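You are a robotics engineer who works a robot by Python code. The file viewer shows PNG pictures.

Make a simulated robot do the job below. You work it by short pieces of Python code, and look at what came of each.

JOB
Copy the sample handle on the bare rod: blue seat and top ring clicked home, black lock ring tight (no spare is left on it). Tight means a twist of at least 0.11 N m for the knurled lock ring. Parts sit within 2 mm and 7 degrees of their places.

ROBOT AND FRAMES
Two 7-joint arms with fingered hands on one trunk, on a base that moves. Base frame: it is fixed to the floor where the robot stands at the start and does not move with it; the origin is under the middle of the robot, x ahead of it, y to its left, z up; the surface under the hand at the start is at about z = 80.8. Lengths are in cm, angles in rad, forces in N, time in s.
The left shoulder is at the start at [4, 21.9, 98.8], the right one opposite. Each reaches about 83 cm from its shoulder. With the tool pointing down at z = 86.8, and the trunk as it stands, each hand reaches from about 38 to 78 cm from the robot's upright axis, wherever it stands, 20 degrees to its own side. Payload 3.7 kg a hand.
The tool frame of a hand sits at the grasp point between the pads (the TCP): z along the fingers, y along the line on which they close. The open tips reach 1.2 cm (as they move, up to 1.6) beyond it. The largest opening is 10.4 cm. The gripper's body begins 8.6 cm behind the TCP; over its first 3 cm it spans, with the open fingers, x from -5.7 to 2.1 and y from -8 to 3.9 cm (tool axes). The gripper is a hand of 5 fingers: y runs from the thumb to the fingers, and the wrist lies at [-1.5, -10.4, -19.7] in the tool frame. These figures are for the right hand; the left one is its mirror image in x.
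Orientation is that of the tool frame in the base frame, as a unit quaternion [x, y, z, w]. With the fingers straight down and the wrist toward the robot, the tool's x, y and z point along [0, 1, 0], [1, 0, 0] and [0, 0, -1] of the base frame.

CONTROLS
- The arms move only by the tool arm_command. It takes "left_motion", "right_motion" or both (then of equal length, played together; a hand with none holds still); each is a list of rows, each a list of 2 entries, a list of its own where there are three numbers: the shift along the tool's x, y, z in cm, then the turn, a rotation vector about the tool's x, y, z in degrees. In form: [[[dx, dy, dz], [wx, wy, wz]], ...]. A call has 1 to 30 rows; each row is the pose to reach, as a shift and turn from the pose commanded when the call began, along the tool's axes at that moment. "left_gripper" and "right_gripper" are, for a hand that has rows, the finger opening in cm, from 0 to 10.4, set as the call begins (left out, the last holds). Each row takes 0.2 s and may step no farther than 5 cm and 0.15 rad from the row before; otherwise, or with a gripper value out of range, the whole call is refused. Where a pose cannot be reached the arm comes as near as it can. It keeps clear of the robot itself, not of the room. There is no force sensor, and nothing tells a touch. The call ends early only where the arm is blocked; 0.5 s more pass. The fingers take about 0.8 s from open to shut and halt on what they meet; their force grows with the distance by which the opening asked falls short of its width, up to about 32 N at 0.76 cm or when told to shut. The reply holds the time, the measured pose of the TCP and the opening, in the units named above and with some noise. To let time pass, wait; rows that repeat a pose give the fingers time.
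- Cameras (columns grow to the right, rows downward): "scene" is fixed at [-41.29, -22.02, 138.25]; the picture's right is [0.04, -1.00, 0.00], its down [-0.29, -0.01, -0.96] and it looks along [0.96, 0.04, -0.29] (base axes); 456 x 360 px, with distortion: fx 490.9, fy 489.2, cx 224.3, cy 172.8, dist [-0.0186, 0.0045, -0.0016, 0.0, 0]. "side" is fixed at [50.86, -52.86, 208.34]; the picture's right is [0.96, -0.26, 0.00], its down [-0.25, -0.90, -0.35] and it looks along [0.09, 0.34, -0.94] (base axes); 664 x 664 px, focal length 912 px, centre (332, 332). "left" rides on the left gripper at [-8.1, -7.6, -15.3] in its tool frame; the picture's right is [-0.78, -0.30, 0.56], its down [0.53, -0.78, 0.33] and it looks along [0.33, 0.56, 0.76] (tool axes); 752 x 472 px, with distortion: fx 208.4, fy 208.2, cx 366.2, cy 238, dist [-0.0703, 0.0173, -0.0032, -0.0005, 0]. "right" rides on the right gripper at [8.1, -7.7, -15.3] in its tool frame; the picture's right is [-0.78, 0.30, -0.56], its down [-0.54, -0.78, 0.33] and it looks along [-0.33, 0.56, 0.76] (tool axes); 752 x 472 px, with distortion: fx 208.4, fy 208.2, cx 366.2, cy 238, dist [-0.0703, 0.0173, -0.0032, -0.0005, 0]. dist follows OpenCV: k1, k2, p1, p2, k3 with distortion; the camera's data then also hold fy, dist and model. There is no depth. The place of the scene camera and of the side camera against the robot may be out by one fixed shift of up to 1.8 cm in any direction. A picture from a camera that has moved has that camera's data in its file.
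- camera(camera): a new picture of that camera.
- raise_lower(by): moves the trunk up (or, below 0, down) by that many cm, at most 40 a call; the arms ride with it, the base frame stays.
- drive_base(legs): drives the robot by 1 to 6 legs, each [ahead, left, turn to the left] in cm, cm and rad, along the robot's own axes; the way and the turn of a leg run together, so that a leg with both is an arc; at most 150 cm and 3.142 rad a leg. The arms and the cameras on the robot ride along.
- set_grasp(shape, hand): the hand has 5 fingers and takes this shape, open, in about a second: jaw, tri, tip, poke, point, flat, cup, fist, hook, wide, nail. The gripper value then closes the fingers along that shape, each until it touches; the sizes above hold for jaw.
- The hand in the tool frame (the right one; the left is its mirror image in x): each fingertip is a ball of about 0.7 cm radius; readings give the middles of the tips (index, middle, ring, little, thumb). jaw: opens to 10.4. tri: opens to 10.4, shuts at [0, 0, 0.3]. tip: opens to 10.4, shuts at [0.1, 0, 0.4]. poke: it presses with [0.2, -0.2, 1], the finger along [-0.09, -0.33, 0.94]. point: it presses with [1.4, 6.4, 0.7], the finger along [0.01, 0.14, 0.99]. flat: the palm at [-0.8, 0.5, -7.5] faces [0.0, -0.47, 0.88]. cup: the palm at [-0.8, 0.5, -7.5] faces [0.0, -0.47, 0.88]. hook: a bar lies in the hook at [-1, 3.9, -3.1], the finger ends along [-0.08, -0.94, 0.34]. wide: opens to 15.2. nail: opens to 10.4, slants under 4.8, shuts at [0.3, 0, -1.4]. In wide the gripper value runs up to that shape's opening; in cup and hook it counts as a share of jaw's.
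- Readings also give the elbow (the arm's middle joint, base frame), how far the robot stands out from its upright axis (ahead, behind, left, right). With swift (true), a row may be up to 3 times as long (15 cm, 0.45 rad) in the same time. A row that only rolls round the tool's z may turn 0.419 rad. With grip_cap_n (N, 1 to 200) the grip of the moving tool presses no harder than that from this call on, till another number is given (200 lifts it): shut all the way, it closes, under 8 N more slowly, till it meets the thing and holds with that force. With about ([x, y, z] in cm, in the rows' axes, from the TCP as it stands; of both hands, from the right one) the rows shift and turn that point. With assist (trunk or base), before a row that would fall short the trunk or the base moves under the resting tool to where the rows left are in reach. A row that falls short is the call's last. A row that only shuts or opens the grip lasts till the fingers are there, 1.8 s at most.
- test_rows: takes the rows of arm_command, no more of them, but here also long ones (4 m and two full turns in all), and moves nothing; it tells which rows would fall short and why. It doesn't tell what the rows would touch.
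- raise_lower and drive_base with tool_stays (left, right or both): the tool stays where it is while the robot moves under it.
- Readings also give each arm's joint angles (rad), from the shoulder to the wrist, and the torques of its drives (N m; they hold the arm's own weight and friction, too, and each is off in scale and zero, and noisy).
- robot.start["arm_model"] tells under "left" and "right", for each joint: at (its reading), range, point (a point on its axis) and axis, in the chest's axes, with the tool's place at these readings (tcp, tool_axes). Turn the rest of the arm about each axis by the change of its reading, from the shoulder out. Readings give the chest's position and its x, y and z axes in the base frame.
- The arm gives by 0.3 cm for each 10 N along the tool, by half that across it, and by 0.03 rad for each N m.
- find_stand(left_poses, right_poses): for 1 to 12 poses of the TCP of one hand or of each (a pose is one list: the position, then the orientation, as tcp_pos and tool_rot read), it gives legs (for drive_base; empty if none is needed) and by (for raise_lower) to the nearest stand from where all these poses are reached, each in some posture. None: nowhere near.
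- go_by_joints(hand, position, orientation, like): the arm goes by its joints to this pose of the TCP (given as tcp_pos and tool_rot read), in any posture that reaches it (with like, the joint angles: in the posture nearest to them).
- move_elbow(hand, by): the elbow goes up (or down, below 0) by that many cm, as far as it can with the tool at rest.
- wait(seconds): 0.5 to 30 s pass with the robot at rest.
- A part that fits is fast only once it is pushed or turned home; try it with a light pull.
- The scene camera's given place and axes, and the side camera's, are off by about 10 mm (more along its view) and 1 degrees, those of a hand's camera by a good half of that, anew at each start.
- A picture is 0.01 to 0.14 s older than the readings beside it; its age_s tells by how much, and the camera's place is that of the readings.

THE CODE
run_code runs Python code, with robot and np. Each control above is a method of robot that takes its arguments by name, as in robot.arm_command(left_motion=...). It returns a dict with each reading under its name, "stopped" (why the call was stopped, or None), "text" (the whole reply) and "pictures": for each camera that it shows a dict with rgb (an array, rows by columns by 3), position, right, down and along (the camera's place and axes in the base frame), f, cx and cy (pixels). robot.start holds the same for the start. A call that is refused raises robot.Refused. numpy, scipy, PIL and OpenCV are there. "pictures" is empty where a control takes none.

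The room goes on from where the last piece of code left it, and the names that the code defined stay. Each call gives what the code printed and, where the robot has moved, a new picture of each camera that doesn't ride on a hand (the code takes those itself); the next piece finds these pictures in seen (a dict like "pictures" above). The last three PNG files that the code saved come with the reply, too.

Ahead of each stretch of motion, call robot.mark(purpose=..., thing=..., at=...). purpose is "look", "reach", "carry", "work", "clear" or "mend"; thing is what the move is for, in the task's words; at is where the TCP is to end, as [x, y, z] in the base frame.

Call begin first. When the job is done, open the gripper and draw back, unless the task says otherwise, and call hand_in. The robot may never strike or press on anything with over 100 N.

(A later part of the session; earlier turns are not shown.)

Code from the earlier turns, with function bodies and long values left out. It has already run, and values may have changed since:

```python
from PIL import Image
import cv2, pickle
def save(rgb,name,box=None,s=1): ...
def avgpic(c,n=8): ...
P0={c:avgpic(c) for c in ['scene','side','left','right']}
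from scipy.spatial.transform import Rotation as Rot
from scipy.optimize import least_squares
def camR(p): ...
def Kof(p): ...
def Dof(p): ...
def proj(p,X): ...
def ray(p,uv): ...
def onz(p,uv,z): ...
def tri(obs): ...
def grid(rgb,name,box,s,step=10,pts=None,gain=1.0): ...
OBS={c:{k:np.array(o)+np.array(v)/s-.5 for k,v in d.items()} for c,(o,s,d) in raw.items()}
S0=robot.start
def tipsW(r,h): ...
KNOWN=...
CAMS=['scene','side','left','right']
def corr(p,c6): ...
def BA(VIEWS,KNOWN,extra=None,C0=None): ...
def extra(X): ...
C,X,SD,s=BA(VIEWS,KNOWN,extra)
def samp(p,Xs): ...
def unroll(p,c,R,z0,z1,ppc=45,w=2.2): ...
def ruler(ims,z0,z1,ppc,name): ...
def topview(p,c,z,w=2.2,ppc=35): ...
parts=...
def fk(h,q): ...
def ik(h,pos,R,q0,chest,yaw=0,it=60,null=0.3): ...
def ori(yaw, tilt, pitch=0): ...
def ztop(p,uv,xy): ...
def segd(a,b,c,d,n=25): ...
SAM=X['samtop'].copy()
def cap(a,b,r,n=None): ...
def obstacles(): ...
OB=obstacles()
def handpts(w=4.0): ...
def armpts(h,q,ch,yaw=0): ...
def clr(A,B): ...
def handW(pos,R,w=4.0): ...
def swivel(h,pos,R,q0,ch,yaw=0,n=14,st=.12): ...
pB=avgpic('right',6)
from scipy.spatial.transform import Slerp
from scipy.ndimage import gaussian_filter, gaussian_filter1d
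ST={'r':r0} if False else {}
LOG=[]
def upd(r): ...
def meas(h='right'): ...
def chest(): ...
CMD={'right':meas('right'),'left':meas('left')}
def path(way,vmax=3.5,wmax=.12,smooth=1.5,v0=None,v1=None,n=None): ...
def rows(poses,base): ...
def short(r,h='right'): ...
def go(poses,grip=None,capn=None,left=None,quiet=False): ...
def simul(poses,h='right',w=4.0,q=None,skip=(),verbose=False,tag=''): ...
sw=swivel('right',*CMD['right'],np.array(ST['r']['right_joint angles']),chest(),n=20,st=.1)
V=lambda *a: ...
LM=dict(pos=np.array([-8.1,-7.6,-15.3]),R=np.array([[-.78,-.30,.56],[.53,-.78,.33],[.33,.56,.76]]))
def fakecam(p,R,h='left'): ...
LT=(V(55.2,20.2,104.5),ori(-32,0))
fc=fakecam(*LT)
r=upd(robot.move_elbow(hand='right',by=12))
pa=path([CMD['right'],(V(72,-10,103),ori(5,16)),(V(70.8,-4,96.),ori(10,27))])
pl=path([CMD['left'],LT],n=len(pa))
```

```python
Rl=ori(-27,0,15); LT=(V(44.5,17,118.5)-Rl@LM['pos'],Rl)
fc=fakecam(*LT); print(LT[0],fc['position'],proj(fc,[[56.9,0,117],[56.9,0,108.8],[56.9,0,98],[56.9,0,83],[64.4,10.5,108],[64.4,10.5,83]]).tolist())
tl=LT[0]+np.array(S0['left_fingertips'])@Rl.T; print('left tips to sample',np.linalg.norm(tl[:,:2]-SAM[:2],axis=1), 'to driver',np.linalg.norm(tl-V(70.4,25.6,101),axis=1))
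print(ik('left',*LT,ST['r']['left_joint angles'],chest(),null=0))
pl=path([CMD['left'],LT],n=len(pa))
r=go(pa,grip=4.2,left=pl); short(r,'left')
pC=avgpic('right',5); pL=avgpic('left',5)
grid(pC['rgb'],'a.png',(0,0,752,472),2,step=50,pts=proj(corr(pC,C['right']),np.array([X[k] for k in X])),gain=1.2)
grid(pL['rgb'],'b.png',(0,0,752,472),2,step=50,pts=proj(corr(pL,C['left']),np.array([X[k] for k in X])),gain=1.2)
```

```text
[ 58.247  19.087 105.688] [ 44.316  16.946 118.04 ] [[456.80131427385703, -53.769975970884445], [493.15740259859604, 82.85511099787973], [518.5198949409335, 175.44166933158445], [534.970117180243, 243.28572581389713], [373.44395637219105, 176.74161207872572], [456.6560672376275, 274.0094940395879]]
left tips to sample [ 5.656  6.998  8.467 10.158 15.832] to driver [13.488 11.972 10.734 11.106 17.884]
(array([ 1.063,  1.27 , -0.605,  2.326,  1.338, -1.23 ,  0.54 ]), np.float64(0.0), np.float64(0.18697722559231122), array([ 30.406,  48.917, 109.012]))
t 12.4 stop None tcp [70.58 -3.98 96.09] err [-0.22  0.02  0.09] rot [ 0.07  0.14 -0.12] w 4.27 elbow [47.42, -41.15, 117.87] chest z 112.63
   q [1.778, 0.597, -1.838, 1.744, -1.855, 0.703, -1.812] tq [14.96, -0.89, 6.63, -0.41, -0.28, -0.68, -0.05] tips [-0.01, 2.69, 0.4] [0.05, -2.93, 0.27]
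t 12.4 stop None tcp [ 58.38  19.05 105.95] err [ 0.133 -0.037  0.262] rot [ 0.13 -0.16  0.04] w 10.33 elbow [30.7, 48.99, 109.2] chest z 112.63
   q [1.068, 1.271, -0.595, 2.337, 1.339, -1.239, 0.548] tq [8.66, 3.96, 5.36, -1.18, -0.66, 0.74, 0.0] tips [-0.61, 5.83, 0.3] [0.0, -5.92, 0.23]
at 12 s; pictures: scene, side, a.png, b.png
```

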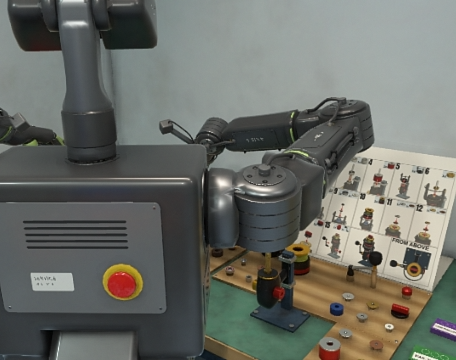

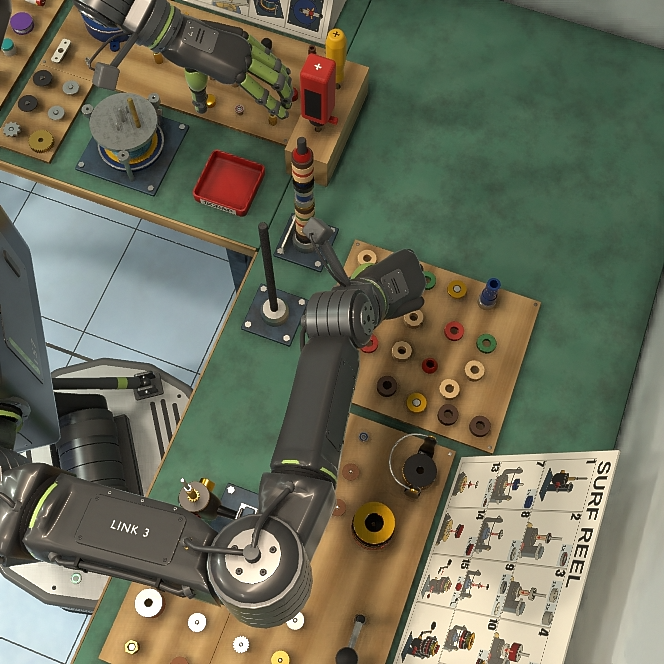

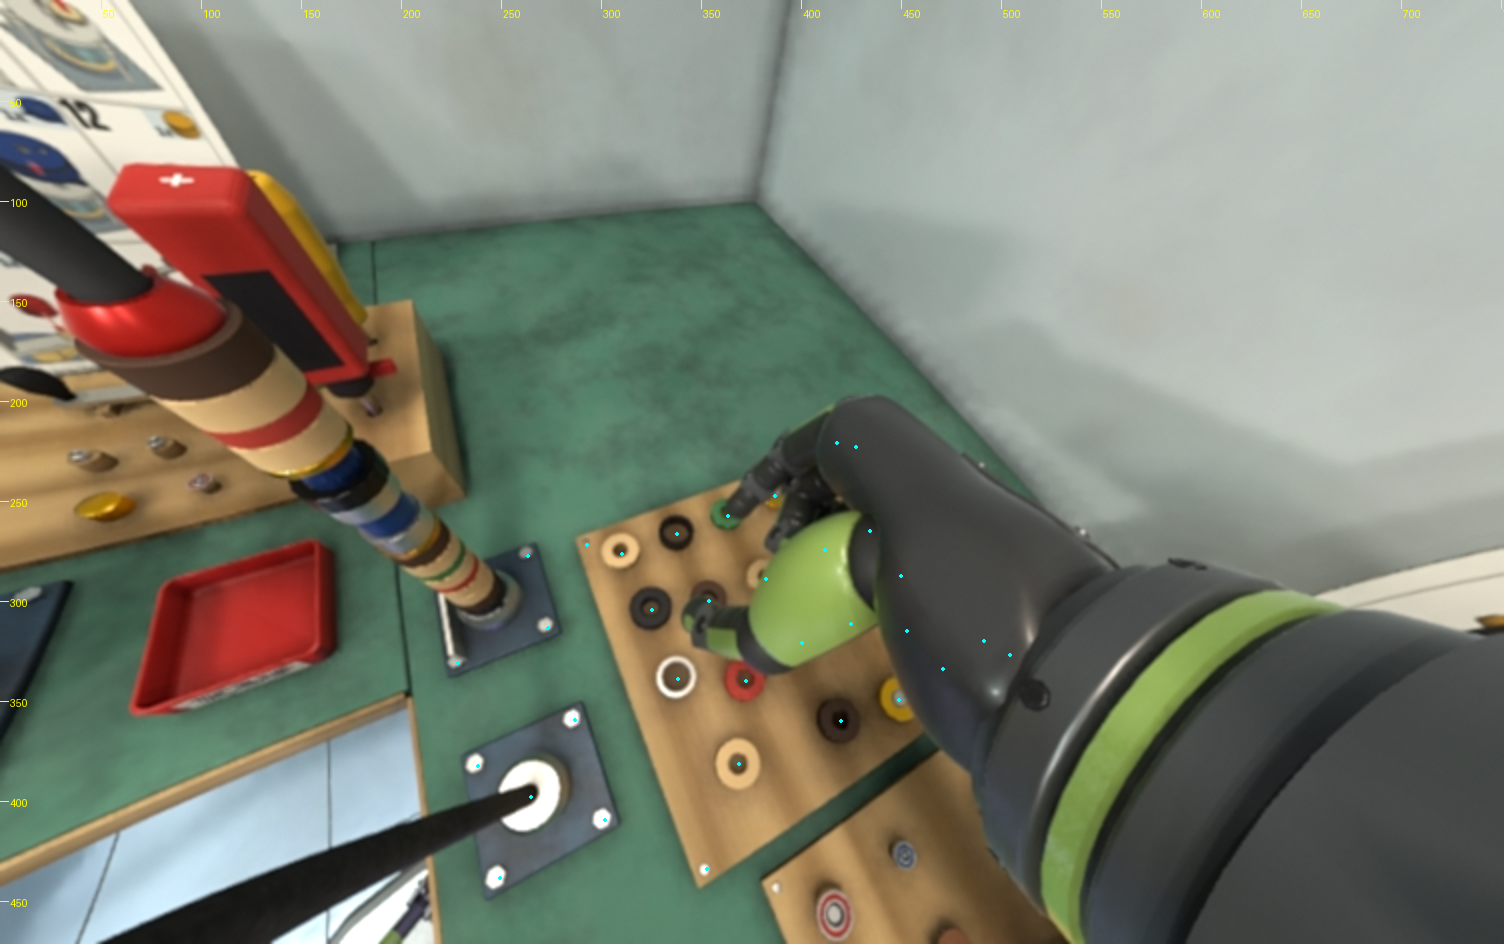

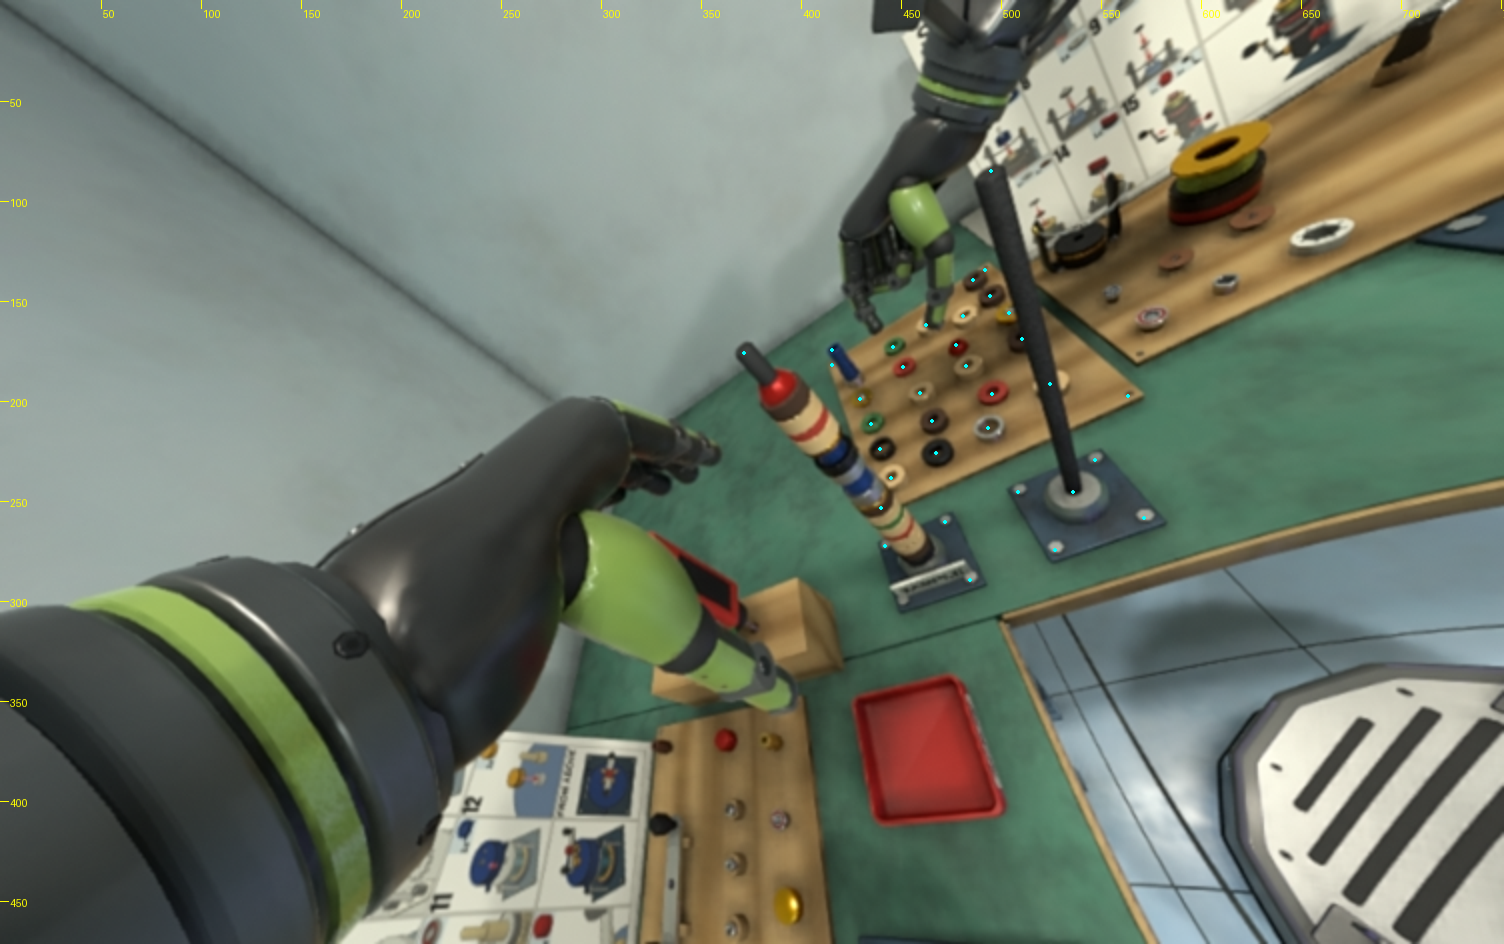

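```python
DIM={'black':(1.58,.62,1.1),'brown':(1.48,.62,1.3),'cork':(1.48,.62,1.3),'red':(1.48,.62,.75),'green':(1.48,.62,.75),'gold':(1.48,.62,.3),'silver':(1.38,1.05,1.2),'lock':(1.5,1.0,1.0),'cone':(1.15,.6,1.1)}
def kind(k): return k.rstrip('0123456789ABCDEF')
class Patch:
    def __init__(s,p,uv,rad,SS=2):
        H,W=p['rgb'].shape[:2]
        s.u0=max(0,int(uv[0]-rad)); s.u1=min(W,int(uv[0]+rad)+2); s.v0=max(0,int(uv[1]-rad)); s.v1=min(H,int(uv[1]+rad)+2); s.SS=SS
        us=s.u0+(np.arange((s.u1-s.u0)*SS)+.5)/SS-.5; vs=s.v0+(np.arange((s.v1-s.v0)*SS)+.5)/SS-.5
        U,Vv=np.meshgrid(us,vs); s.d=ray(p,np.c_[U.ravel(),Vv.ravel()]).reshape(U.shape+(3,)); s.o=np.array(p['position'],float)
        s.im=np.asarray(p['rgb'],float)[s.v0:s.v1,s.u0:s.u1]; s.p=p
        s.pa=np.linalg.norm(s.d[len(vs)//2,len(us)//2]-s.d[len(vs)//2,len(us)//2+1])
    def down(s,a,sig):
        if sig>0: a=cv2.GaussianBlur(a,(0,0),sig*s.SS,borderType=cv2.BORDER_REPLICATE)
        return a.reshape(a.shape[0]//s.SS,s.SS,a.shape[1]//s.SS,s.SS).mean((1,3))
    def capsule(s,a,b,r):
        a=np.array(a,float); b=np.array(b,float); m=np.full(s.d.shape[:2],1e9)
        for t in np.linspace(0,1,max(2,int(np.linalg.norm(b-a)/.25))):
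            v=a+(b-a)*t-s.o; m=np.minimum(m,np.sqrt(np.maximum(v@v-(s.d@v)**2,0)))
        return m<r
def stepf(x,w): return np.clip(.5+x/w,0,1)
def cylgeo(pt,c,ax,h):
    e1=np.cross(ax,[0,1.,0]); e1/=np.linalg.norm(e1); e2=np.cross(ax,e1); M=np.array([e1,e2,ax])
    o=M@(pt.o-c); d=pt.d@M.T
    dz=np.minimum(d[...,2],-1e-3)
    A=o[:2]+d[...,:2]*(-o[2]/dz)[...,None]; B=o[:2]+d[...,:2]*((-h-o[2])/dz)[...,None]
    rt=np.linalg.norm(A,axis=2); rb=np.linalg.norm(B,axis=2); D=B-A
    t=np.clip(-(A*D).sum(2)/((D*D).sum(2)+1e-12),0,1); Mi=A+D*t[...,None]; rm=np.linalg.norm(Mi,axis=2)
    return A,rt,rb,rm,np.linalg.norm(o)*pt.pa*1.3
def ringbasis(pt,c,dim,sig,ax=np.array([0,0,1.])):
    Ro,Ri,h=dim; A,rt,rb,rm,w=cylgeo(pt,c,ax,h)
    ino=stepf(Ro-rt,w); inh=stepf(Ri-rt,w); sil=stepf(Ro-rm,w); thr=inh*stepf(Ri-rb,w)
    top=ino-inh; wall=np.maximum(sil-ino,0); iw=inh-thr; bg=1-np.maximum(sil,ino)
    x,y=A[...,0]/Ro,A[...,1]/Ro; near=np.exp(-np.maximum(rb-Ro,0)/.35)
    Bs=[top,wall,iw,thr,bg,bg*x,bg*y,bg*near,wall*x,wall*y,top*x,top*y]
    return np.stack([pt.down(b,sig) for b in Bs],2),rm
def fitring(p,c0,dim,sig=1.0,free='xy',occ=(),ax=np.array([0,0,1.]),marg=.45,show=None,basis=None):
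    c0=np.array(c0,float); uv=proj(p,c0)[0]
    ring=c0+(dim[0]+1)*np.c_[np.cos(np.arange(12)*.524),np.sin(np.arange(12)*.524),np.zeros(12)]
    rad=np.abs(proj(p,np.r_[ring,ring-[0,0,dim[2]]])-uv).max()
    pt=Patch(p,uv,rad); basis=basis or ringbasis
    om=np.zeros(pt.d.shape[:2],bool)
    for a,b,r in occ: om|=pt.capsule(a,b,r)
    def unpack(x):
        c=c0.copy(); c[:2]+=x[:2]; d=list(dim); s_=sig; i=2
        if 'd' in free: d=[dim[0]+x[2],dim[1]+x[3],dim[2]+x[4]]; i=5
        if 's' in free: s_=abs(sig+x[i])
        return c,d,s_
    x=np.zeros(2+3*('d' in free)+('s' in free))
    for it in range(2):
        c,d,s_=unpack(x); B,rm=basis(pt,c,d,s_,ax)
        m=(pt.down((rm<dim[0]+marg)*1.,0)>.5)&(pt.down(om*1.,sig)<.05)
        Y=pt.im[m]
        def f(x,full=False):
            c,d,s_=unpack(x); B=basis(pt,c,d,s_,ax)[0]; Bm=B[m]
            co=np.linalg.solve(Bm.T@Bm+1e-3*np.eye(Bm.shape[1]),Bm.T@Y)
            if full: return B@co
            return (Bm@co-Y).ravel()
        def jac(x):
            return np.stack([(f(x+e*.015)-f(x-e*.015))/.03 for e in np.eye(len(x))],1)
        s=least_squares(f,x,jac=jac,loss='soft_l1',f_scale=6,max_nfev=12,xtol=1e-3,x_scale=.1); x=s.x
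    c,d,s_=unpack(x); rms=np.sqrt((s.fun**2).mean())
    if show is not None:
        mod=f(x,True)*(.35+.65*m[...,None]); t=np.concatenate([pt.im,mod],0)
        show.append(np.asarray(Image.fromarray(np.clip(t*1.25,0,255).astype(np.uint8)).resize((200,400),Image.BICUBIC)))
    return c,np.array(d),s_,rms
def sheet(tiles,name,nc=7):
    while len(tiles)%nc: tiles.append(np.zeros_like(tiles[0]))
    Image.fromarray(np.concatenate([np.concatenate(tiles[i:i+nc],1) for i in range(0,len(tiles),nc)],0)).save(name)
T=[]
for nm,p,c,ks in (('C',pC,'right',['black','corkA','corkE','brown2','red2','silver','lock']),('side',P0['side'],'side',['black','corkA','corkE','brown2','red2','silver','lock']),('scene',P0['scene'],'scene',['black','corkC','corkE','brown2','red2','green1','lock'])):
    q=corr(p,C[c])
    for k in ks:
        cc,d,sg,rms=fitring(q,X[k],DIM[kind(k)],1.0 if c=='right' else .5,'xyds',show=T); print(nm,k,cc-X[k],d,round(sg,2),round(rms,1))
sheet(T,'a.png')
```

```text
C black [0.173 0.236 0.   ] [1.61  0.623 0.587] 0.8 4.5
C corkA [0.182 0.267 0.   ] [1.444 0.601 1.663] 0.74 4.8
C corkE [-0.002  0.084  0.   ] [1.456 0.623 1.083] 0.71 4.2
C brown2 [0.082 0.053 0.   ] [1.464 0.617 0.885] 0.66 2.9
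C red2 [0.047 0.098 0.   ] [1.436 0.646 0.257] 1.2 9.7
C silver [0.074 0.176 0.   ] [1.357 1.005 5.729] 0.64 4.0
C lock [0.248 0.24  0.   ] [1.478 1.132 1.094] 0.91 5.3
side black [0.09  0.068 0.   ] [1.554 0.669 1.113] 0.0 9.5
side corkA [ 0.04  -0.006  0.   ] [1.433 0.609 1.095] 0.09 11.7
side corkE [-0.01  -0.047  0.   ] [1.443 0.618 0.983] 0.04 14.1
side brown2 [0.044 0.01  0.   ] [1.448 0.627 1.08 ] 0.01 9.4
side red2 [ 0.024 -0.029  0.   ] [1.428 0.643 0.664] 0.0 8.8
side silver [ 0.014 -0.019  0.   ] [1.321 1.023 1.182] 0.01 8.2
side lock [0.055 0.026 0.   ] [1.489 1.03  0.91 ] 0.02 8.3
scene black [-0.012  0.026  0.   ] [1.557 0.538 0.974] 0.39 6.4
scene corkC [-0.037  0.031  0.   ] [1.508 0.566 1.702] 0.22 7.7
scene corkE [ 0.023 -0.063  0.   ] [1.421 0.594 1.274] 0.23 11.0
scene brown2 [ 0.027 -0.004  0.   ] [1.443 0.588 1.193] 0.38 5.9
scene red2 [ 0.016 -0.024  0.   ] [1.446 0.578 0.682] 0.2 6.4
scene green1 [0.04  0.039 0.   ] [1.453 0.6   0.757] 0.37 6.1
scene lock [-0.116 -0.054  0.   ] [1.397 0.728 0.862] 0.27 9.3
at 12 s; pictures: a.png
```

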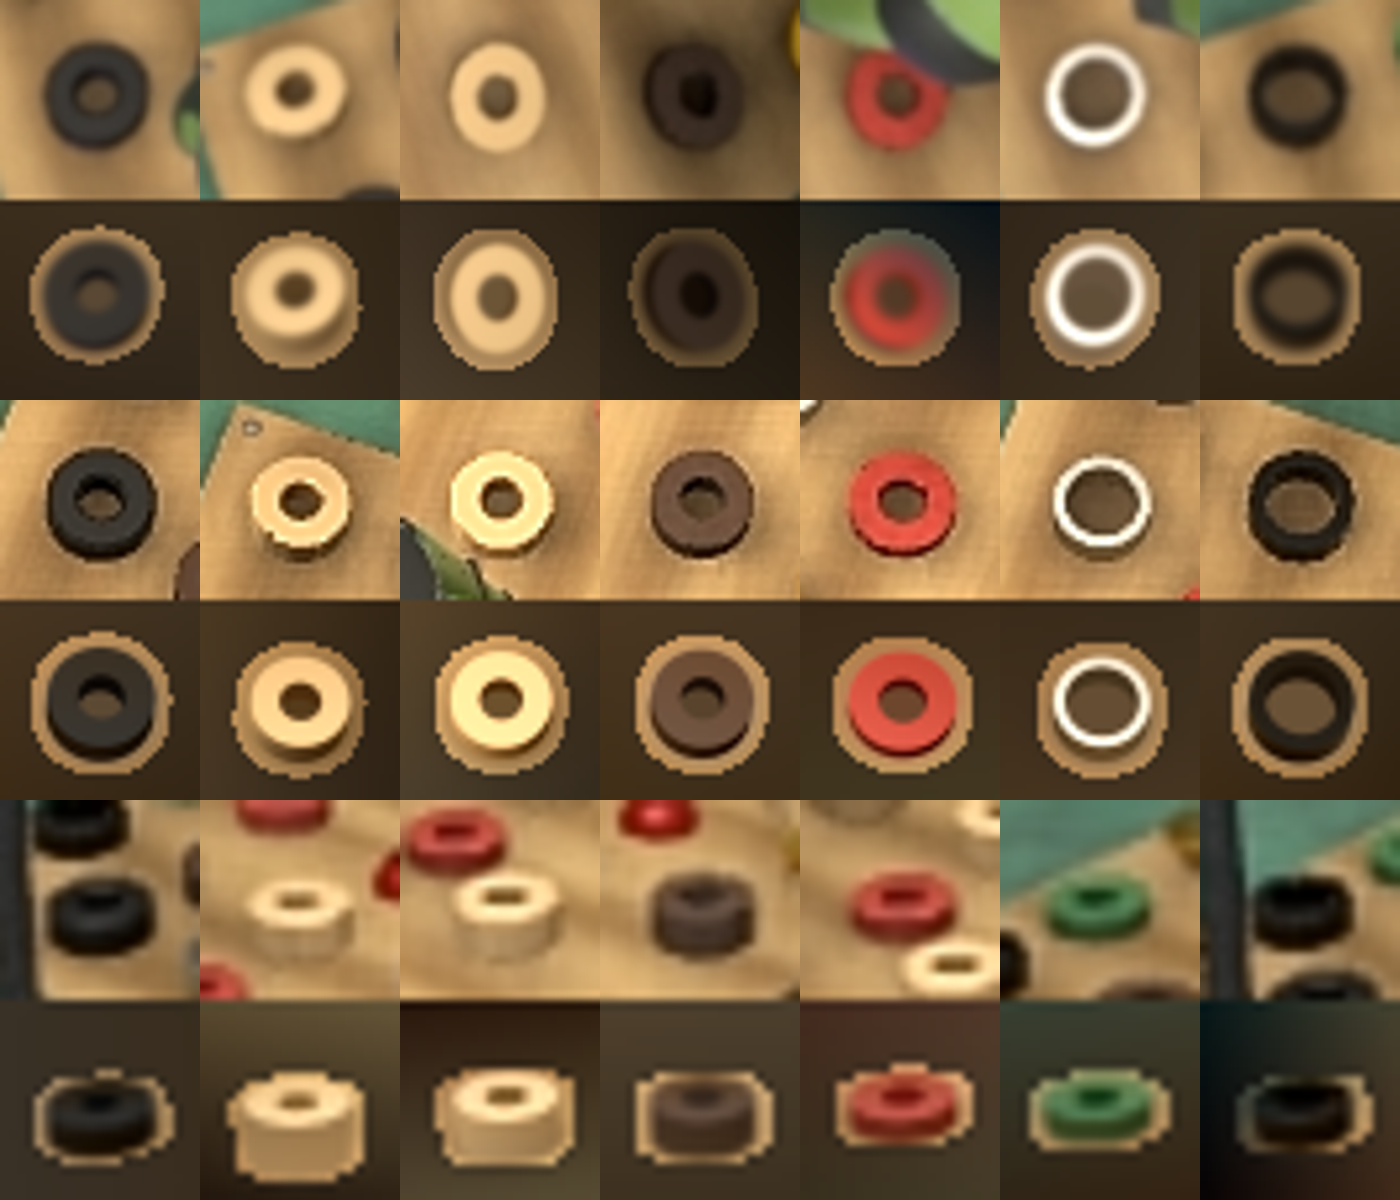

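```python
DIM.update({'black':(1.58,.62,1.05),'brown':(1.45,.62,1.25),'cork':(1.45,.62,1.27),'red':(1.45,.62,.72),'green':(1.45,.62,.72),'gold':(1.45,.58,.3),'silver':(1.35,1.02,1.2),'lock':(1.49,1.05,.95),'bolt':(.55,.001,.3)})
BOLTS=['bNL','bFL','bNR','bFR','sFL','sFR','sNR']
RINGS=[k for k in parts if k not in('seat','cone')]
def dimof(k): return DIM['bolt'] if k in BOLTS else DIM[kind(k)]
SIG={'side':.15,'scene':.3,'left':.75,'right':.75}
def observe(c,p,ks,T=None,occ=()):
    q=corr(p,C[c]); o={}
    for k in ks:
        try:
            cc,d,sg,rms=fitring(q,X[k],dimof(k),SIG[c],'xy',show=T,occ=occ)
            o[k]=proj(q,cc)[0]
        except Exception as e: print(k,e)
    return o
def but(L,*ex): return [k for k in L if k not in ex]
O2={}
O2['side0']=('side',P0['side'],observe('side',P0['side'],RINGS+but(BOLTS,'sNR')))
O2['scene0']=('scene',P0['scene'],observe('scene',P0['scene'],but(RINGS,'corkA','brown4','silver','lock','gold1','gold2')))
O2['left0']=('left',P0['left'],observe('left',P0['left'],but(RINGS+BOLTS,'corkE','brown2','gold2','brown3','sFL','sNR')))
O2['right0']=('right',P0['right'],observe('right',P0['right'],but(RINGS+BOLTS,'sNR')))
O2['B']=('right',pB,observe('right',pB,but(RINGS+BOLTS,'sNR')))
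O2['C']=('right',pC,observe('right',pC,['black','corkA','corkE','brown2','silver','lock']+but(BOLTS,'sNR')))
O2['L']=('left',pL,observe('left',pL,['black','brown1','silver','red2','lock','green1','red1','corkB','corkC','bNL','bFL','bNR','bFR','sFR']))
for n,c in (('side0','side'),('scene0','scene'),('left0','left'),('right0','right')):
    for k in ('seat','cone','rodtop','rodbase','samtop','scNL','scNR','scFL','scFR'):
        if k in OBS[c]: O2[n][2][k]=OBS[c][k]
MAN={'seat','cone','rodtop','rodbase','samtop','scNL','scNR','scFL','scFR'}
def BA2(O2,KNOWN,extra,X0):
    vn=list(O2); names=sorted({k for v in O2.values() for k in v[2] if sum(k in w[2] for w in O2.values())>1}); idx={k:i for i,k in enumerate(names)}
    hv=[n for n in vn if O2[n][0] in('left','right')]; nv=len(hv)
    def un(x):
        Cc=dict(zip(CAMS,x[:24].reshape(4,6))); D=dict(zip(hv,x[24:24+6*nv].reshape(-1,6))); return Cc,D,x[24+6*nv:].reshape(-1,3)
    def res(x,full=False):
        Cc,D,Xa=un(x); r=[]; rep={}
        for n in vn:
            c,p,o=O2[n]; ks=[k for k in o if k in idx]; q=corr(p,Cc[c]+D.get(n,0))
            e=proj(q,Xa[[idx[k] for k in ks]])-np.array([o[k] for k in ks]); rep[n]=dict(zip(ks,e))
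            r.append((e/np.array([.5 if k in MAN else .3 if kind(k)=='gold' else .15 for k in ks])[:,None]).ravel())
        if full: return rep
        for c,p,Xk,uv,s in KNOWN: r.append((proj(corr(p,Cc[c]),Xk)[0]-uv)/s)
        for c in CAMS:
            sp,sr=(1.0,.012) if c in('scene','side') else (.45,.008)
            r.append(Cc[c][:3]/sp); r.append(Cc[c][3:]/sr)
        for n in hv: r.append(D[n][:3]/.04); r.append(D[n][3:]/.001)
        r.append(np.array(extra({k:Xa[i] for k,i in idx.items()})))
        return np.concatenate(r)
    s=least_squares(res,np.r_[np.concatenate([C[c] for c in CAMS]),np.zeros(6*nv),np.array([X0[k] for k in names]).ravel()],loss='soft_l1',f_scale=2,x_scale='jac',max_nfev=25)
    Cc,D,Xa=un(s.x); sd=np.sqrt(np.diag(np.linalg.inv(s.jac.T@s.jac))); rep=res(s.x,True)
    for c in CAMS: print(c,Cc[c][:3],np.degrees(Cc[c][3:]),'sd',un(sd)[0][c][:3])
    for n in vn:
        e=np.array(list(rep[n].values())); print(n,'rms %.2f'%np.sqrt((e**2).mean()),'worst',max(rep[n],key=lambda k:np.abs(rep[n][k]).max()),round(np.abs(e).max(),2),(np.r_[D[n][:3],np.degrees(D[n][3:])] if n in D else ''))
    return Cc,dict(zip(names,Xa)),D
def extra(X):
    r=[]
    for g in (['corkA','corkB','corkC','corkD','corkE','corkF'],['brown1','brown2','brown3','brown4'],['red1','red2','green1','green2'],['bNL','bFL','bNR','bFR','sFR','sFL'],['scNL','scNR','scFL','scFR']):
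        z=np.array([X[k][2] for k in g]); r+=list((z-z.mean())/.03)
    r+=list((X['rodtop'][:2]-X['rodbase'][:2])/.03)
    r+=list((np.mean([X[k][:2] for k in BOLTS[:4]],0)-X['rodbase'][:2])/.03)
    return r
C,Xn,D=BA2(O2,KNOWN,extra,X)
X.update(Xn)
for k in X: print(k,X[k])
```

```text
scene [-0.284  1.213  0.723] [ 0.547 -0.398 -0.879] sd [0.28  0.25  0.268]
side [ 0.063 -0.738  0.669] [-0.417 -0.229  0.609] sd [0.292 0.264 0.236]
left [ 0.275  0.152 -0.052] [-0.339  0.543 -0.152] sd [0.1   0.091 0.093]
right [ 0.313 -0.079 -0.225] [-0.327  0.239  0.508] sd [0.078 0.08  0.093]
side0 rms 0.12 worst brown3 0.33 
scene0 rms 0.13 worst scNL 0.27 
left0 rms 0.12 worst rodbase 0.35 [-0.016 -0.002 -0.023 -0.107 -0.023 -0.039]
right0 rms 0.25 worst sFL 1.04 [-0.018 -0.026 -0.016 -0.057 -0.023 -0.023]
B rms 0.31 worst brown3 1.48 [-0.023  0.024  0.006  0.009  0.011 -0.007]
C rms 0.16 worst bFR 0.31 [0.079 0.017 0.002 0.053 0.007 0.045]
L rms 0.17 worst bFL 0.45 [-0.004  0.021  0.016  0.125  0.045  0.028]
bFL [61.233  0.579 80.818]
bFR [57.661 -4.493 80.76 ]
bNL [56.197  4.172 80.877]
bNR [52.573 -0.861 80.823]
black [70.105  0.129 81.749]
brown1 [72.84  -3.302 81.895]
brown2 [ 69.892 -15.663  81.922]
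brown3 [ 77.206 -21.987  81.89 ]
brown4 [ 81.166 -24.798  81.909]
cone [ 76.854 -14.021  81.712]
corkA [72.597  4.652 81.835]
corkB [76.708 -6.404 81.849]
corkC [ 73.514 -11.034  81.861]
corkD [ 82.932 -16.612  81.866]
corkE [ 64.221 -10.396  81.878]
corkF [ 78.532 -18.419  81.863]
gold1 [84.407 -3.656 81.632]
gold2 [ 73.341 -19.22   81.783]
green1 [80.427 -0.912 81.389]
green2 [ 86.092 -12.933  81.396]
lock [76.545  1.877 81.609]
red1 [82.036 -9.857 81.394]
red2 [69.146 -8.473 81.425]
rodbase [56.896 -0.147 82.699]
rodtop [ 56.891  -0.142 108.872]
sFL [68.809 11.184 80.84 ]
sFR [65.177  6.137 80.811]
sNR [60.15   9.718 80.694]
samtop [ 64.399  10.442 108.706]
scFL [95.388 -8.707 80.683]
scFR [ 81.716 -27.926  80.678]
scNL [71.992  7.828 80.69 ]
scNR [ 58.389 -11.379  80.689]
seat [88.314 -6.43  87.408]
silver [66.852 -4.134 81.796]
at 12 s; pictures: none, as the robot has not moved
```

```python
r=ST['r']; tw=tipsW(r,'right'); print(tw,r['right_fingertips'])
qC=corr(pC,C['right']+D['C']); qL=corr(pL,C['left']+D['L'])
def ballpts(q,c,rad=.7,n=24):
    d=c-q['position']; d/=np.linalg.norm(d); a=np.cross(d,[0,0,1]); a/=np.linalg.norm(a); b=np.cross(d,a); t=np.arange(n)*2*np.pi/n
    return proj(q,c+rad*(np.cos(t)[:,None]*a+np.sin(t)[:,None]*b))
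grid(pC['rgb'],'a.png',(325,205,435,345),8,pts=np.r_[ballpts(qC,tw[0]),ballpts(qC,tw[4]),ballpts(qC,tw[1])],gain=1.6)
grid(pL['rgb'],'b.png',(410,70,520,180),9,pts=np.r_[ballpts(qL,tw[0]),ballpts(qL,tw[4]),ballpts(qL,tw[1]),proj(qL,X['rodtop'])],gain=1.6)
SAM=X['samtop'].copy(); ROD=X['rodtop'].copy(); OB=obstacles()
ruler([unroll(q,SAM,1.45,81,110,48) for q in (qC,qL,corr(P0['scene'],C['scene']),corr(P0['side'],C['side']))]+[unroll(qL,ROD,.56,81,110,48)],81,110,48,'c.png')
```

```text
[[ 73.2    -3.348  95.724]
 [ 70.869  -6.934  99.833]
 [ 70.679  -8.76   99.795]
 [ 70.845 -10.058 100.003]
 [ 67.664  -4.318  95.879]] [[-0.01, 2.69, 0.4], [-0.93, -0.23, -4.68], [-2.52, -0.73, -5.45], [-3.59, -0.79, -6.23], [0.05, -2.93, 0.27]]
at 12 s; pictures: a.png, b.png, c.png
```

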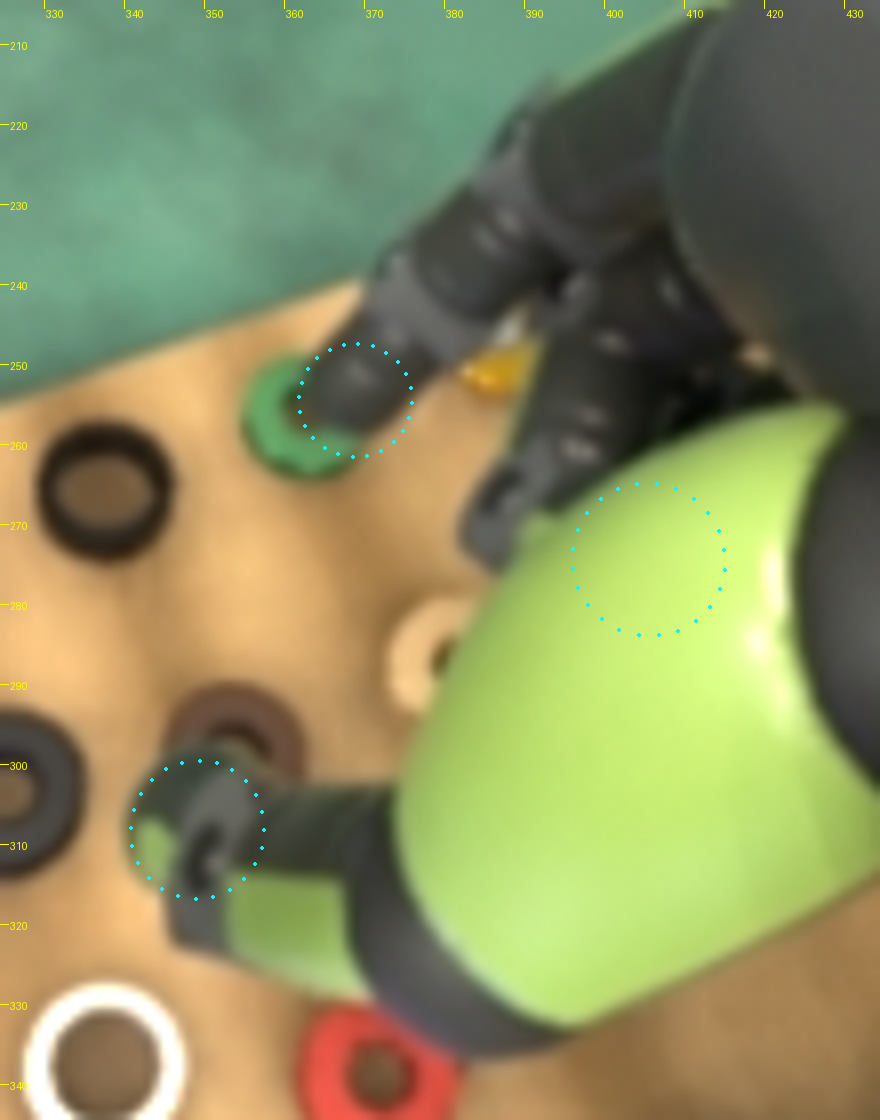

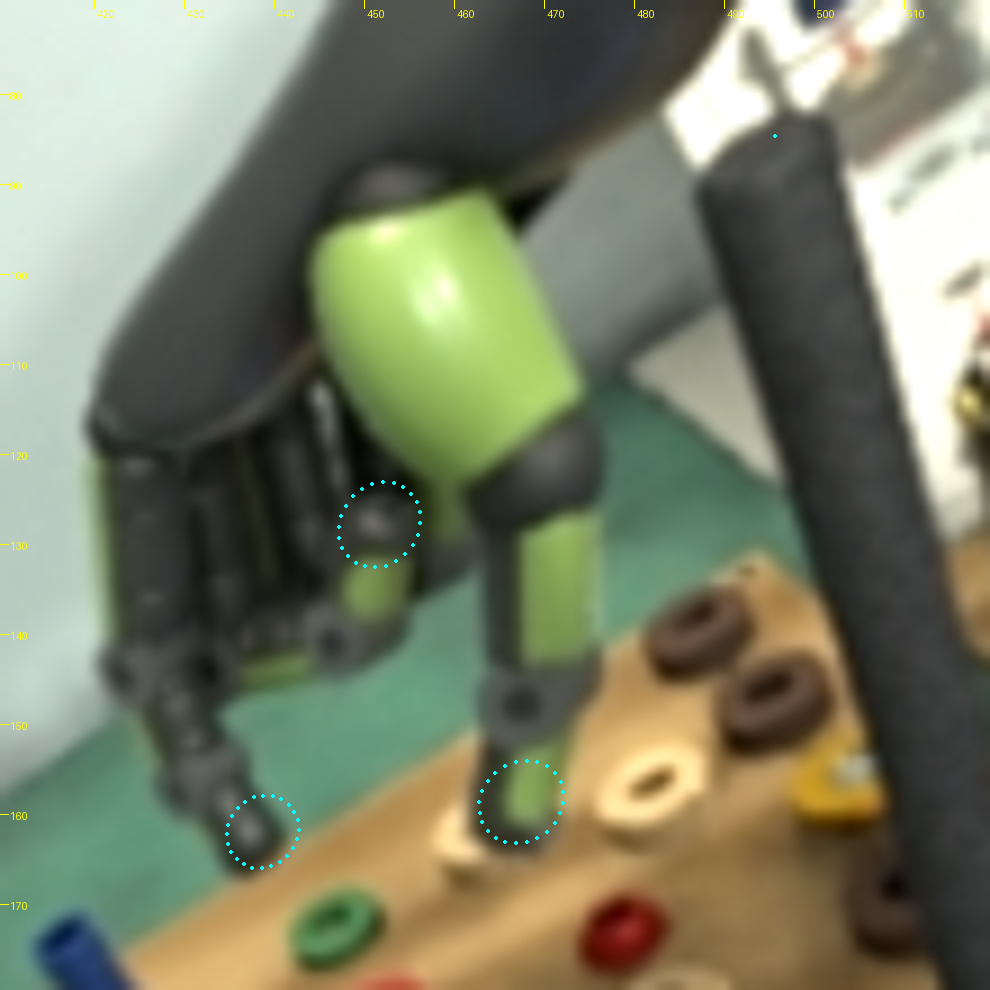

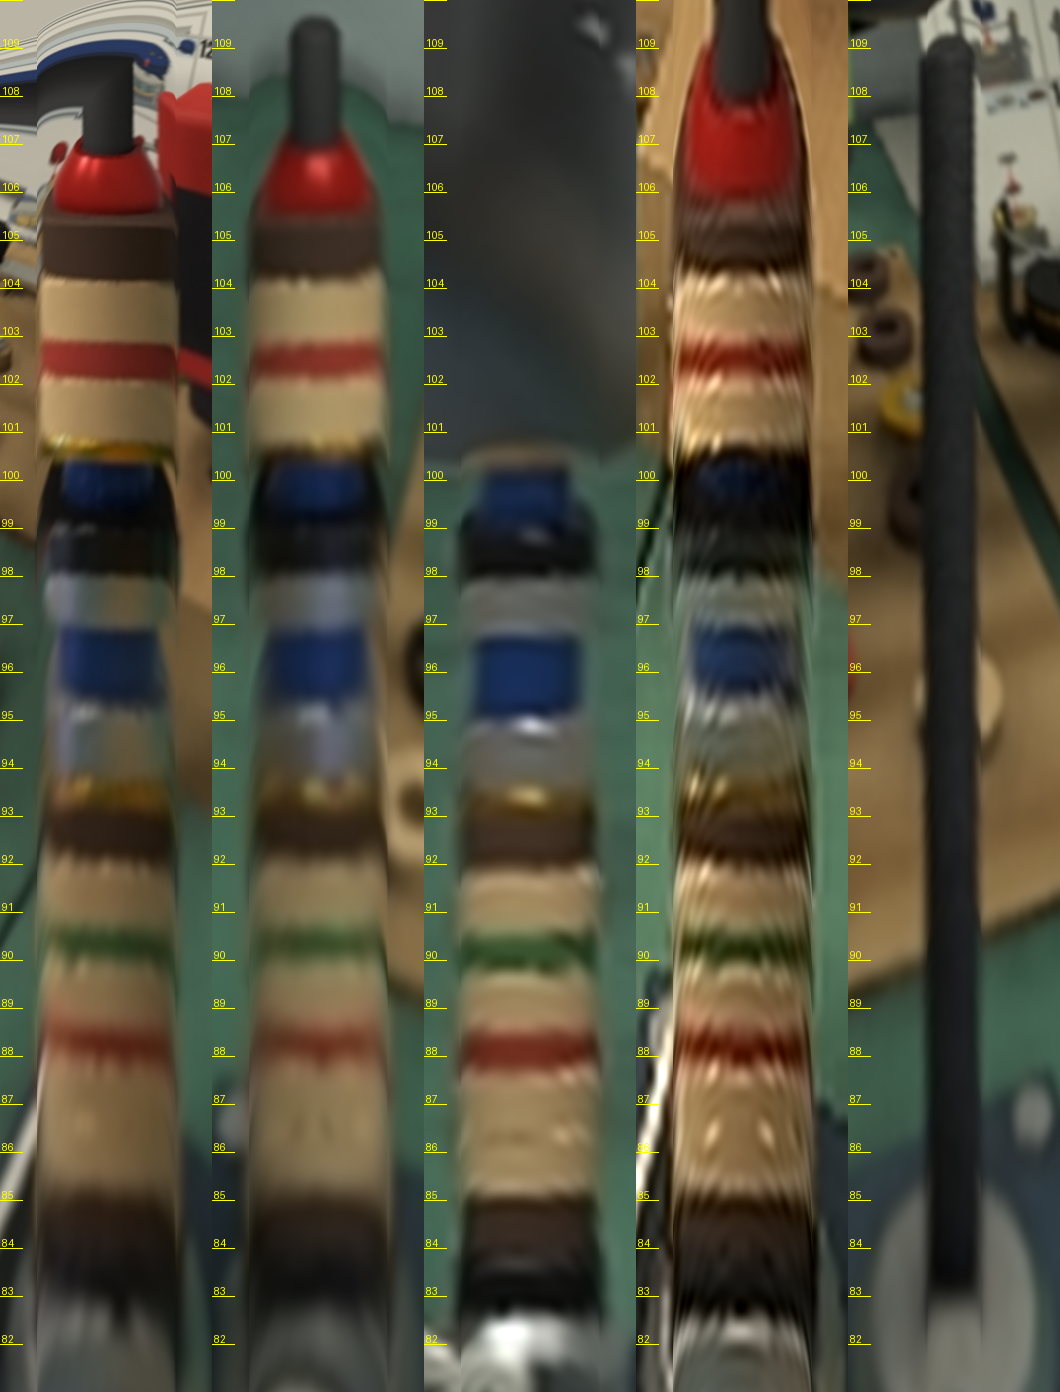

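```python
G=V(0,-.1,.34)
def at(c,R,g=None): return (np.array(c,float)-R@(G if g is None else g),R)
def fingerocc(r=None,ex=0.15):
    r=r or ST['r']; p=np.array(r['right_tcp_pos']); R=Rot.from_quat(r['right_tool_rot']).as_matrix(); t=np.array(r['right_fingertips'])
    W=lambda v:p+R@np.array(v,float); i,th=t[0],t[4]
    L=[(i,i+V(.5,1.2,-2.2),.7),(th,th+V(0,-.5,-1.5),.8),(th+V(0,-.5,-1.5),V(.1,th[1]*.6-2.2,-4.5),.9),(V(.1,th[1]*.5-1.8,-5.5),V(.3,-3,-7.5),1.75),(V(-.9,-.1,-2.6),V(-.9,2.5,-2.2),.85),(V(-.9,-.1,-2.6),t[1],.85)]
    return [(W(a),W(b),rr+ex) for a,b,rr in L]
def rcam(n=3): 
    return corr(avgpic('right',n),C['right'])
R=ori(12,27); tgt=V(*X['black'][:2],83.3)
pa=path([CMD['right'],at(tgt+V(0,0,5),R),at(tgt,R)])
simul(pa)
r=go(pa)
q=rcam(); T=[]
for k in ('black','corkA','silver','lock'):
    cc,d,sg,rms=fitring(q,X[k],dimof(k),.75,'xyds',occ=fingerocc(),show=T); print(k,cc-X[k],d,round(sg,2),round(rms,1))
pD=avgpic('right',4)
sheet(T,'a.png',4); grid(pD['rgb'],'b.png',(230,180,470,420),5,step=20,gain=1.3)
print(tipsW(r,'right')[[0,4]].mean(0))
```

```text
sim: rows 7 arm (5.0, 'spindle') hand (2.7, 'rod') margin 0.66 err 0.0 elbow [ 49.794 -36.918 110.482] q [ 1.51  0.45 -1.89  1.61 -2.2   0.57 -1.63]
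t 14.2 stop None tcp [70.08 -0.05 83.57] err [-0.155 -0.048 -0.033] rot [-0.13  0.18  0.07] w 4.27 elbow [49.93, -37.35, 110.65] chest z 112.49
   q [1.524, 0.461, -1.894, 1.635, -2.217, 0.583, -1.614] tq [15.48, -0.25, 6.9, 1.23, -0.41, -0.52, -0.02] tips [-0.01, 2.69, 0.4] [0.05, -2.93, 0.27]
black [-0.029  0.064  0.   ] [1.601 0.614 0.644] 0.63 4.2
corkA [0.058 0.127 0.   ] [1.454 0.628 1.927] 0.72 6.1
silver [0.003 0.084 0.   ] [1.349 1.018 0.912] 0.71 4.5
lock [0.089 0.18  0.   ] [1.412 1.069 1.103] 0.89 6.7
[69.926  0.09  83.281]
at 14 s; pictures: scene, side, a.png, b.png
```

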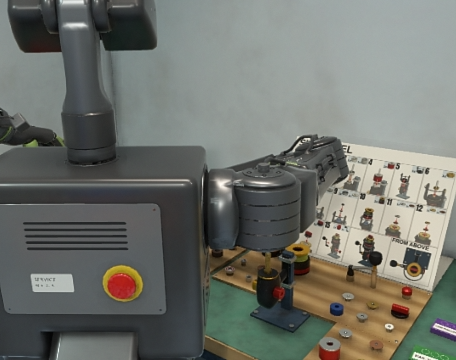

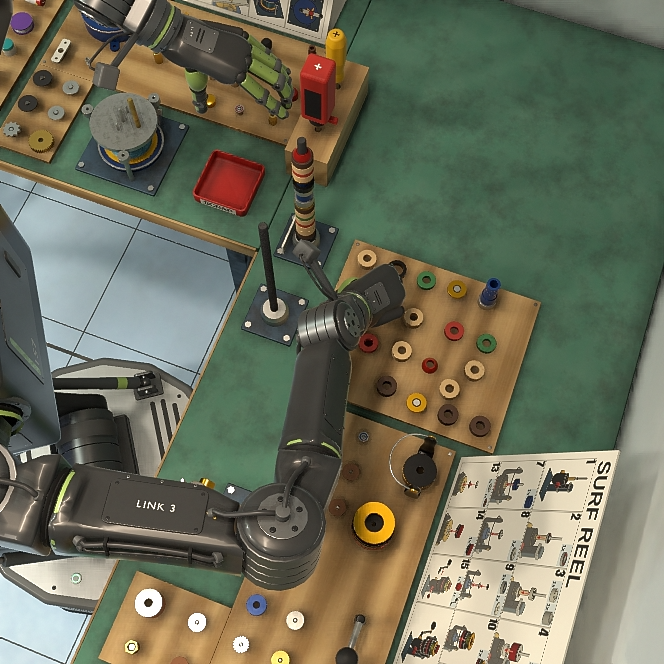

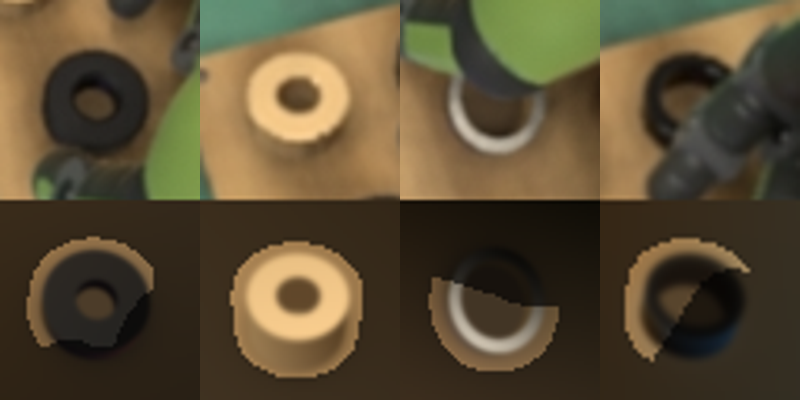

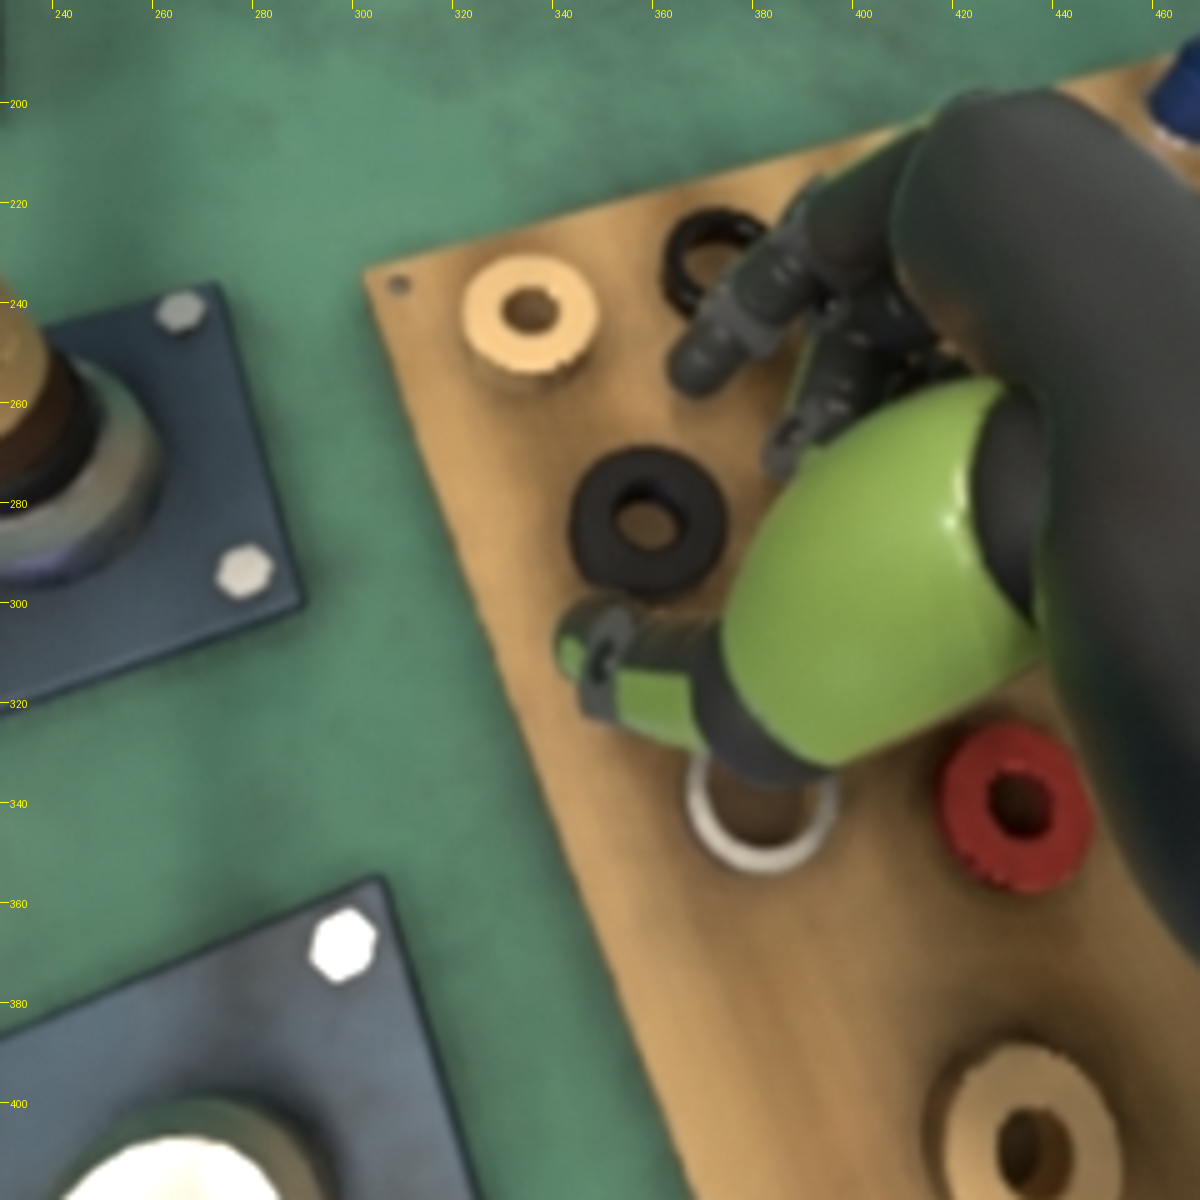

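```python
O2['D']=('right',pD,observe('right',pD,['black','corkA','silver','red2','corkE','bFL','bFR','bNL','bNR','sFL','sFR'],occ=fingerocc()))
O2['D'][2]['scNL']=np.array([230+399/5-.5,180+286/5-.5])
KNOWN+= [('right',pC,tw[0],(367.8,254.3),.8),('right',pC,tw[4],(349,307.3),.8),('left',pL,tw[0],(437.7,162),.7),('left',pL,tw[4],(467.5,159.3),.7)]
C,Xn,D=BA2(O2,KNOWN,extra,X); X.update(Xn)
for k in ('black','brown1','corkA','corkE','red2','silver','lock','gold1','gold2','cone','seat','scNL','scFR','rodtop','rodbase','bFL'): print(k,X[k])
```

```text
code19:61: RuntimeWarning: Mean of empty slice.
  c,d,s_=unpack(x); rms=np.sqrt((s.fun**2).mean())
numpy/_core/_methods.py:144: RuntimeWarning: invalid value encountered in scalar divide
  ret = ret.dtype.type(ret / rcount)
scene [-0.366  1.195  0.566] [ 0.553 -0.465 -0.861] sd [0.252 0.245 0.239]
side [-0.119 -0.704  0.477] [-0.406 -0.31   0.577] sd [0.279 0.26  0.184]
left [ 0.26   0.142 -0.094] [-0.326  0.526 -0.183] sd [0.088 0.077 0.082]
right [ 0.391 -0.03  -0.243] [-0.318  0.226  0.462] sd [0.049 0.05  0.077]
side0 rms 0.15 worst scNL 0.49 
scene0 rms 0.13 worst scNR 0.29 
left0 rms 0.14 worst bFR 0.5 [-0.018 -0.001 -0.03  -0.132 -0.023 -0.045]
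right0 rms 0.26 worst sFL 1.18 [-0.041 -0.016 -0.014 -0.057 -0.008 -0.018]
B rms 0.31 worst brown3 1.48 [-0.036  0.027  0.008  0.001  0.001 -0.002]
C rms 0.13 worst bNR 0.27 [ 0.06  -0.003 -0.005  0.029  0.016  0.05 ]
L rms 0.16 worst bFL 0.4 [-0.001  0.009  0.015  0.102  0.04   0.038]
D rms 0.25 worst scNL 0.57 [ 0.013 -0.005  0.008  0.019  0.006 -0.016]
black [70.123  0.091 81.716]
brown1 [72.852 -3.358 81.868]
corkA [72.624  4.623 81.818]
corkE [ 64.199 -10.462  81.864]
red2 [69.129 -8.542 81.407]
silver [66.859 -4.176 81.753]
lock [76.567  1.827 81.58 ]
gold1 [84.439 -3.72  81.604]
gold2 [ 73.338 -19.299  81.76 ]
cone [ 76.862 -14.095  81.688]
seat [88.345 -6.5   87.392]
scNL [72.061  7.826 80.663]
scFR [ 81.722 -28.025  80.651]
rodtop [ 56.872  -0.179 108.888]
rodbase [56.882 -0.188 82.674]
bFL [61.237  0.545 80.777]
at 14 s; pictures: none, as the robot has not moved
```

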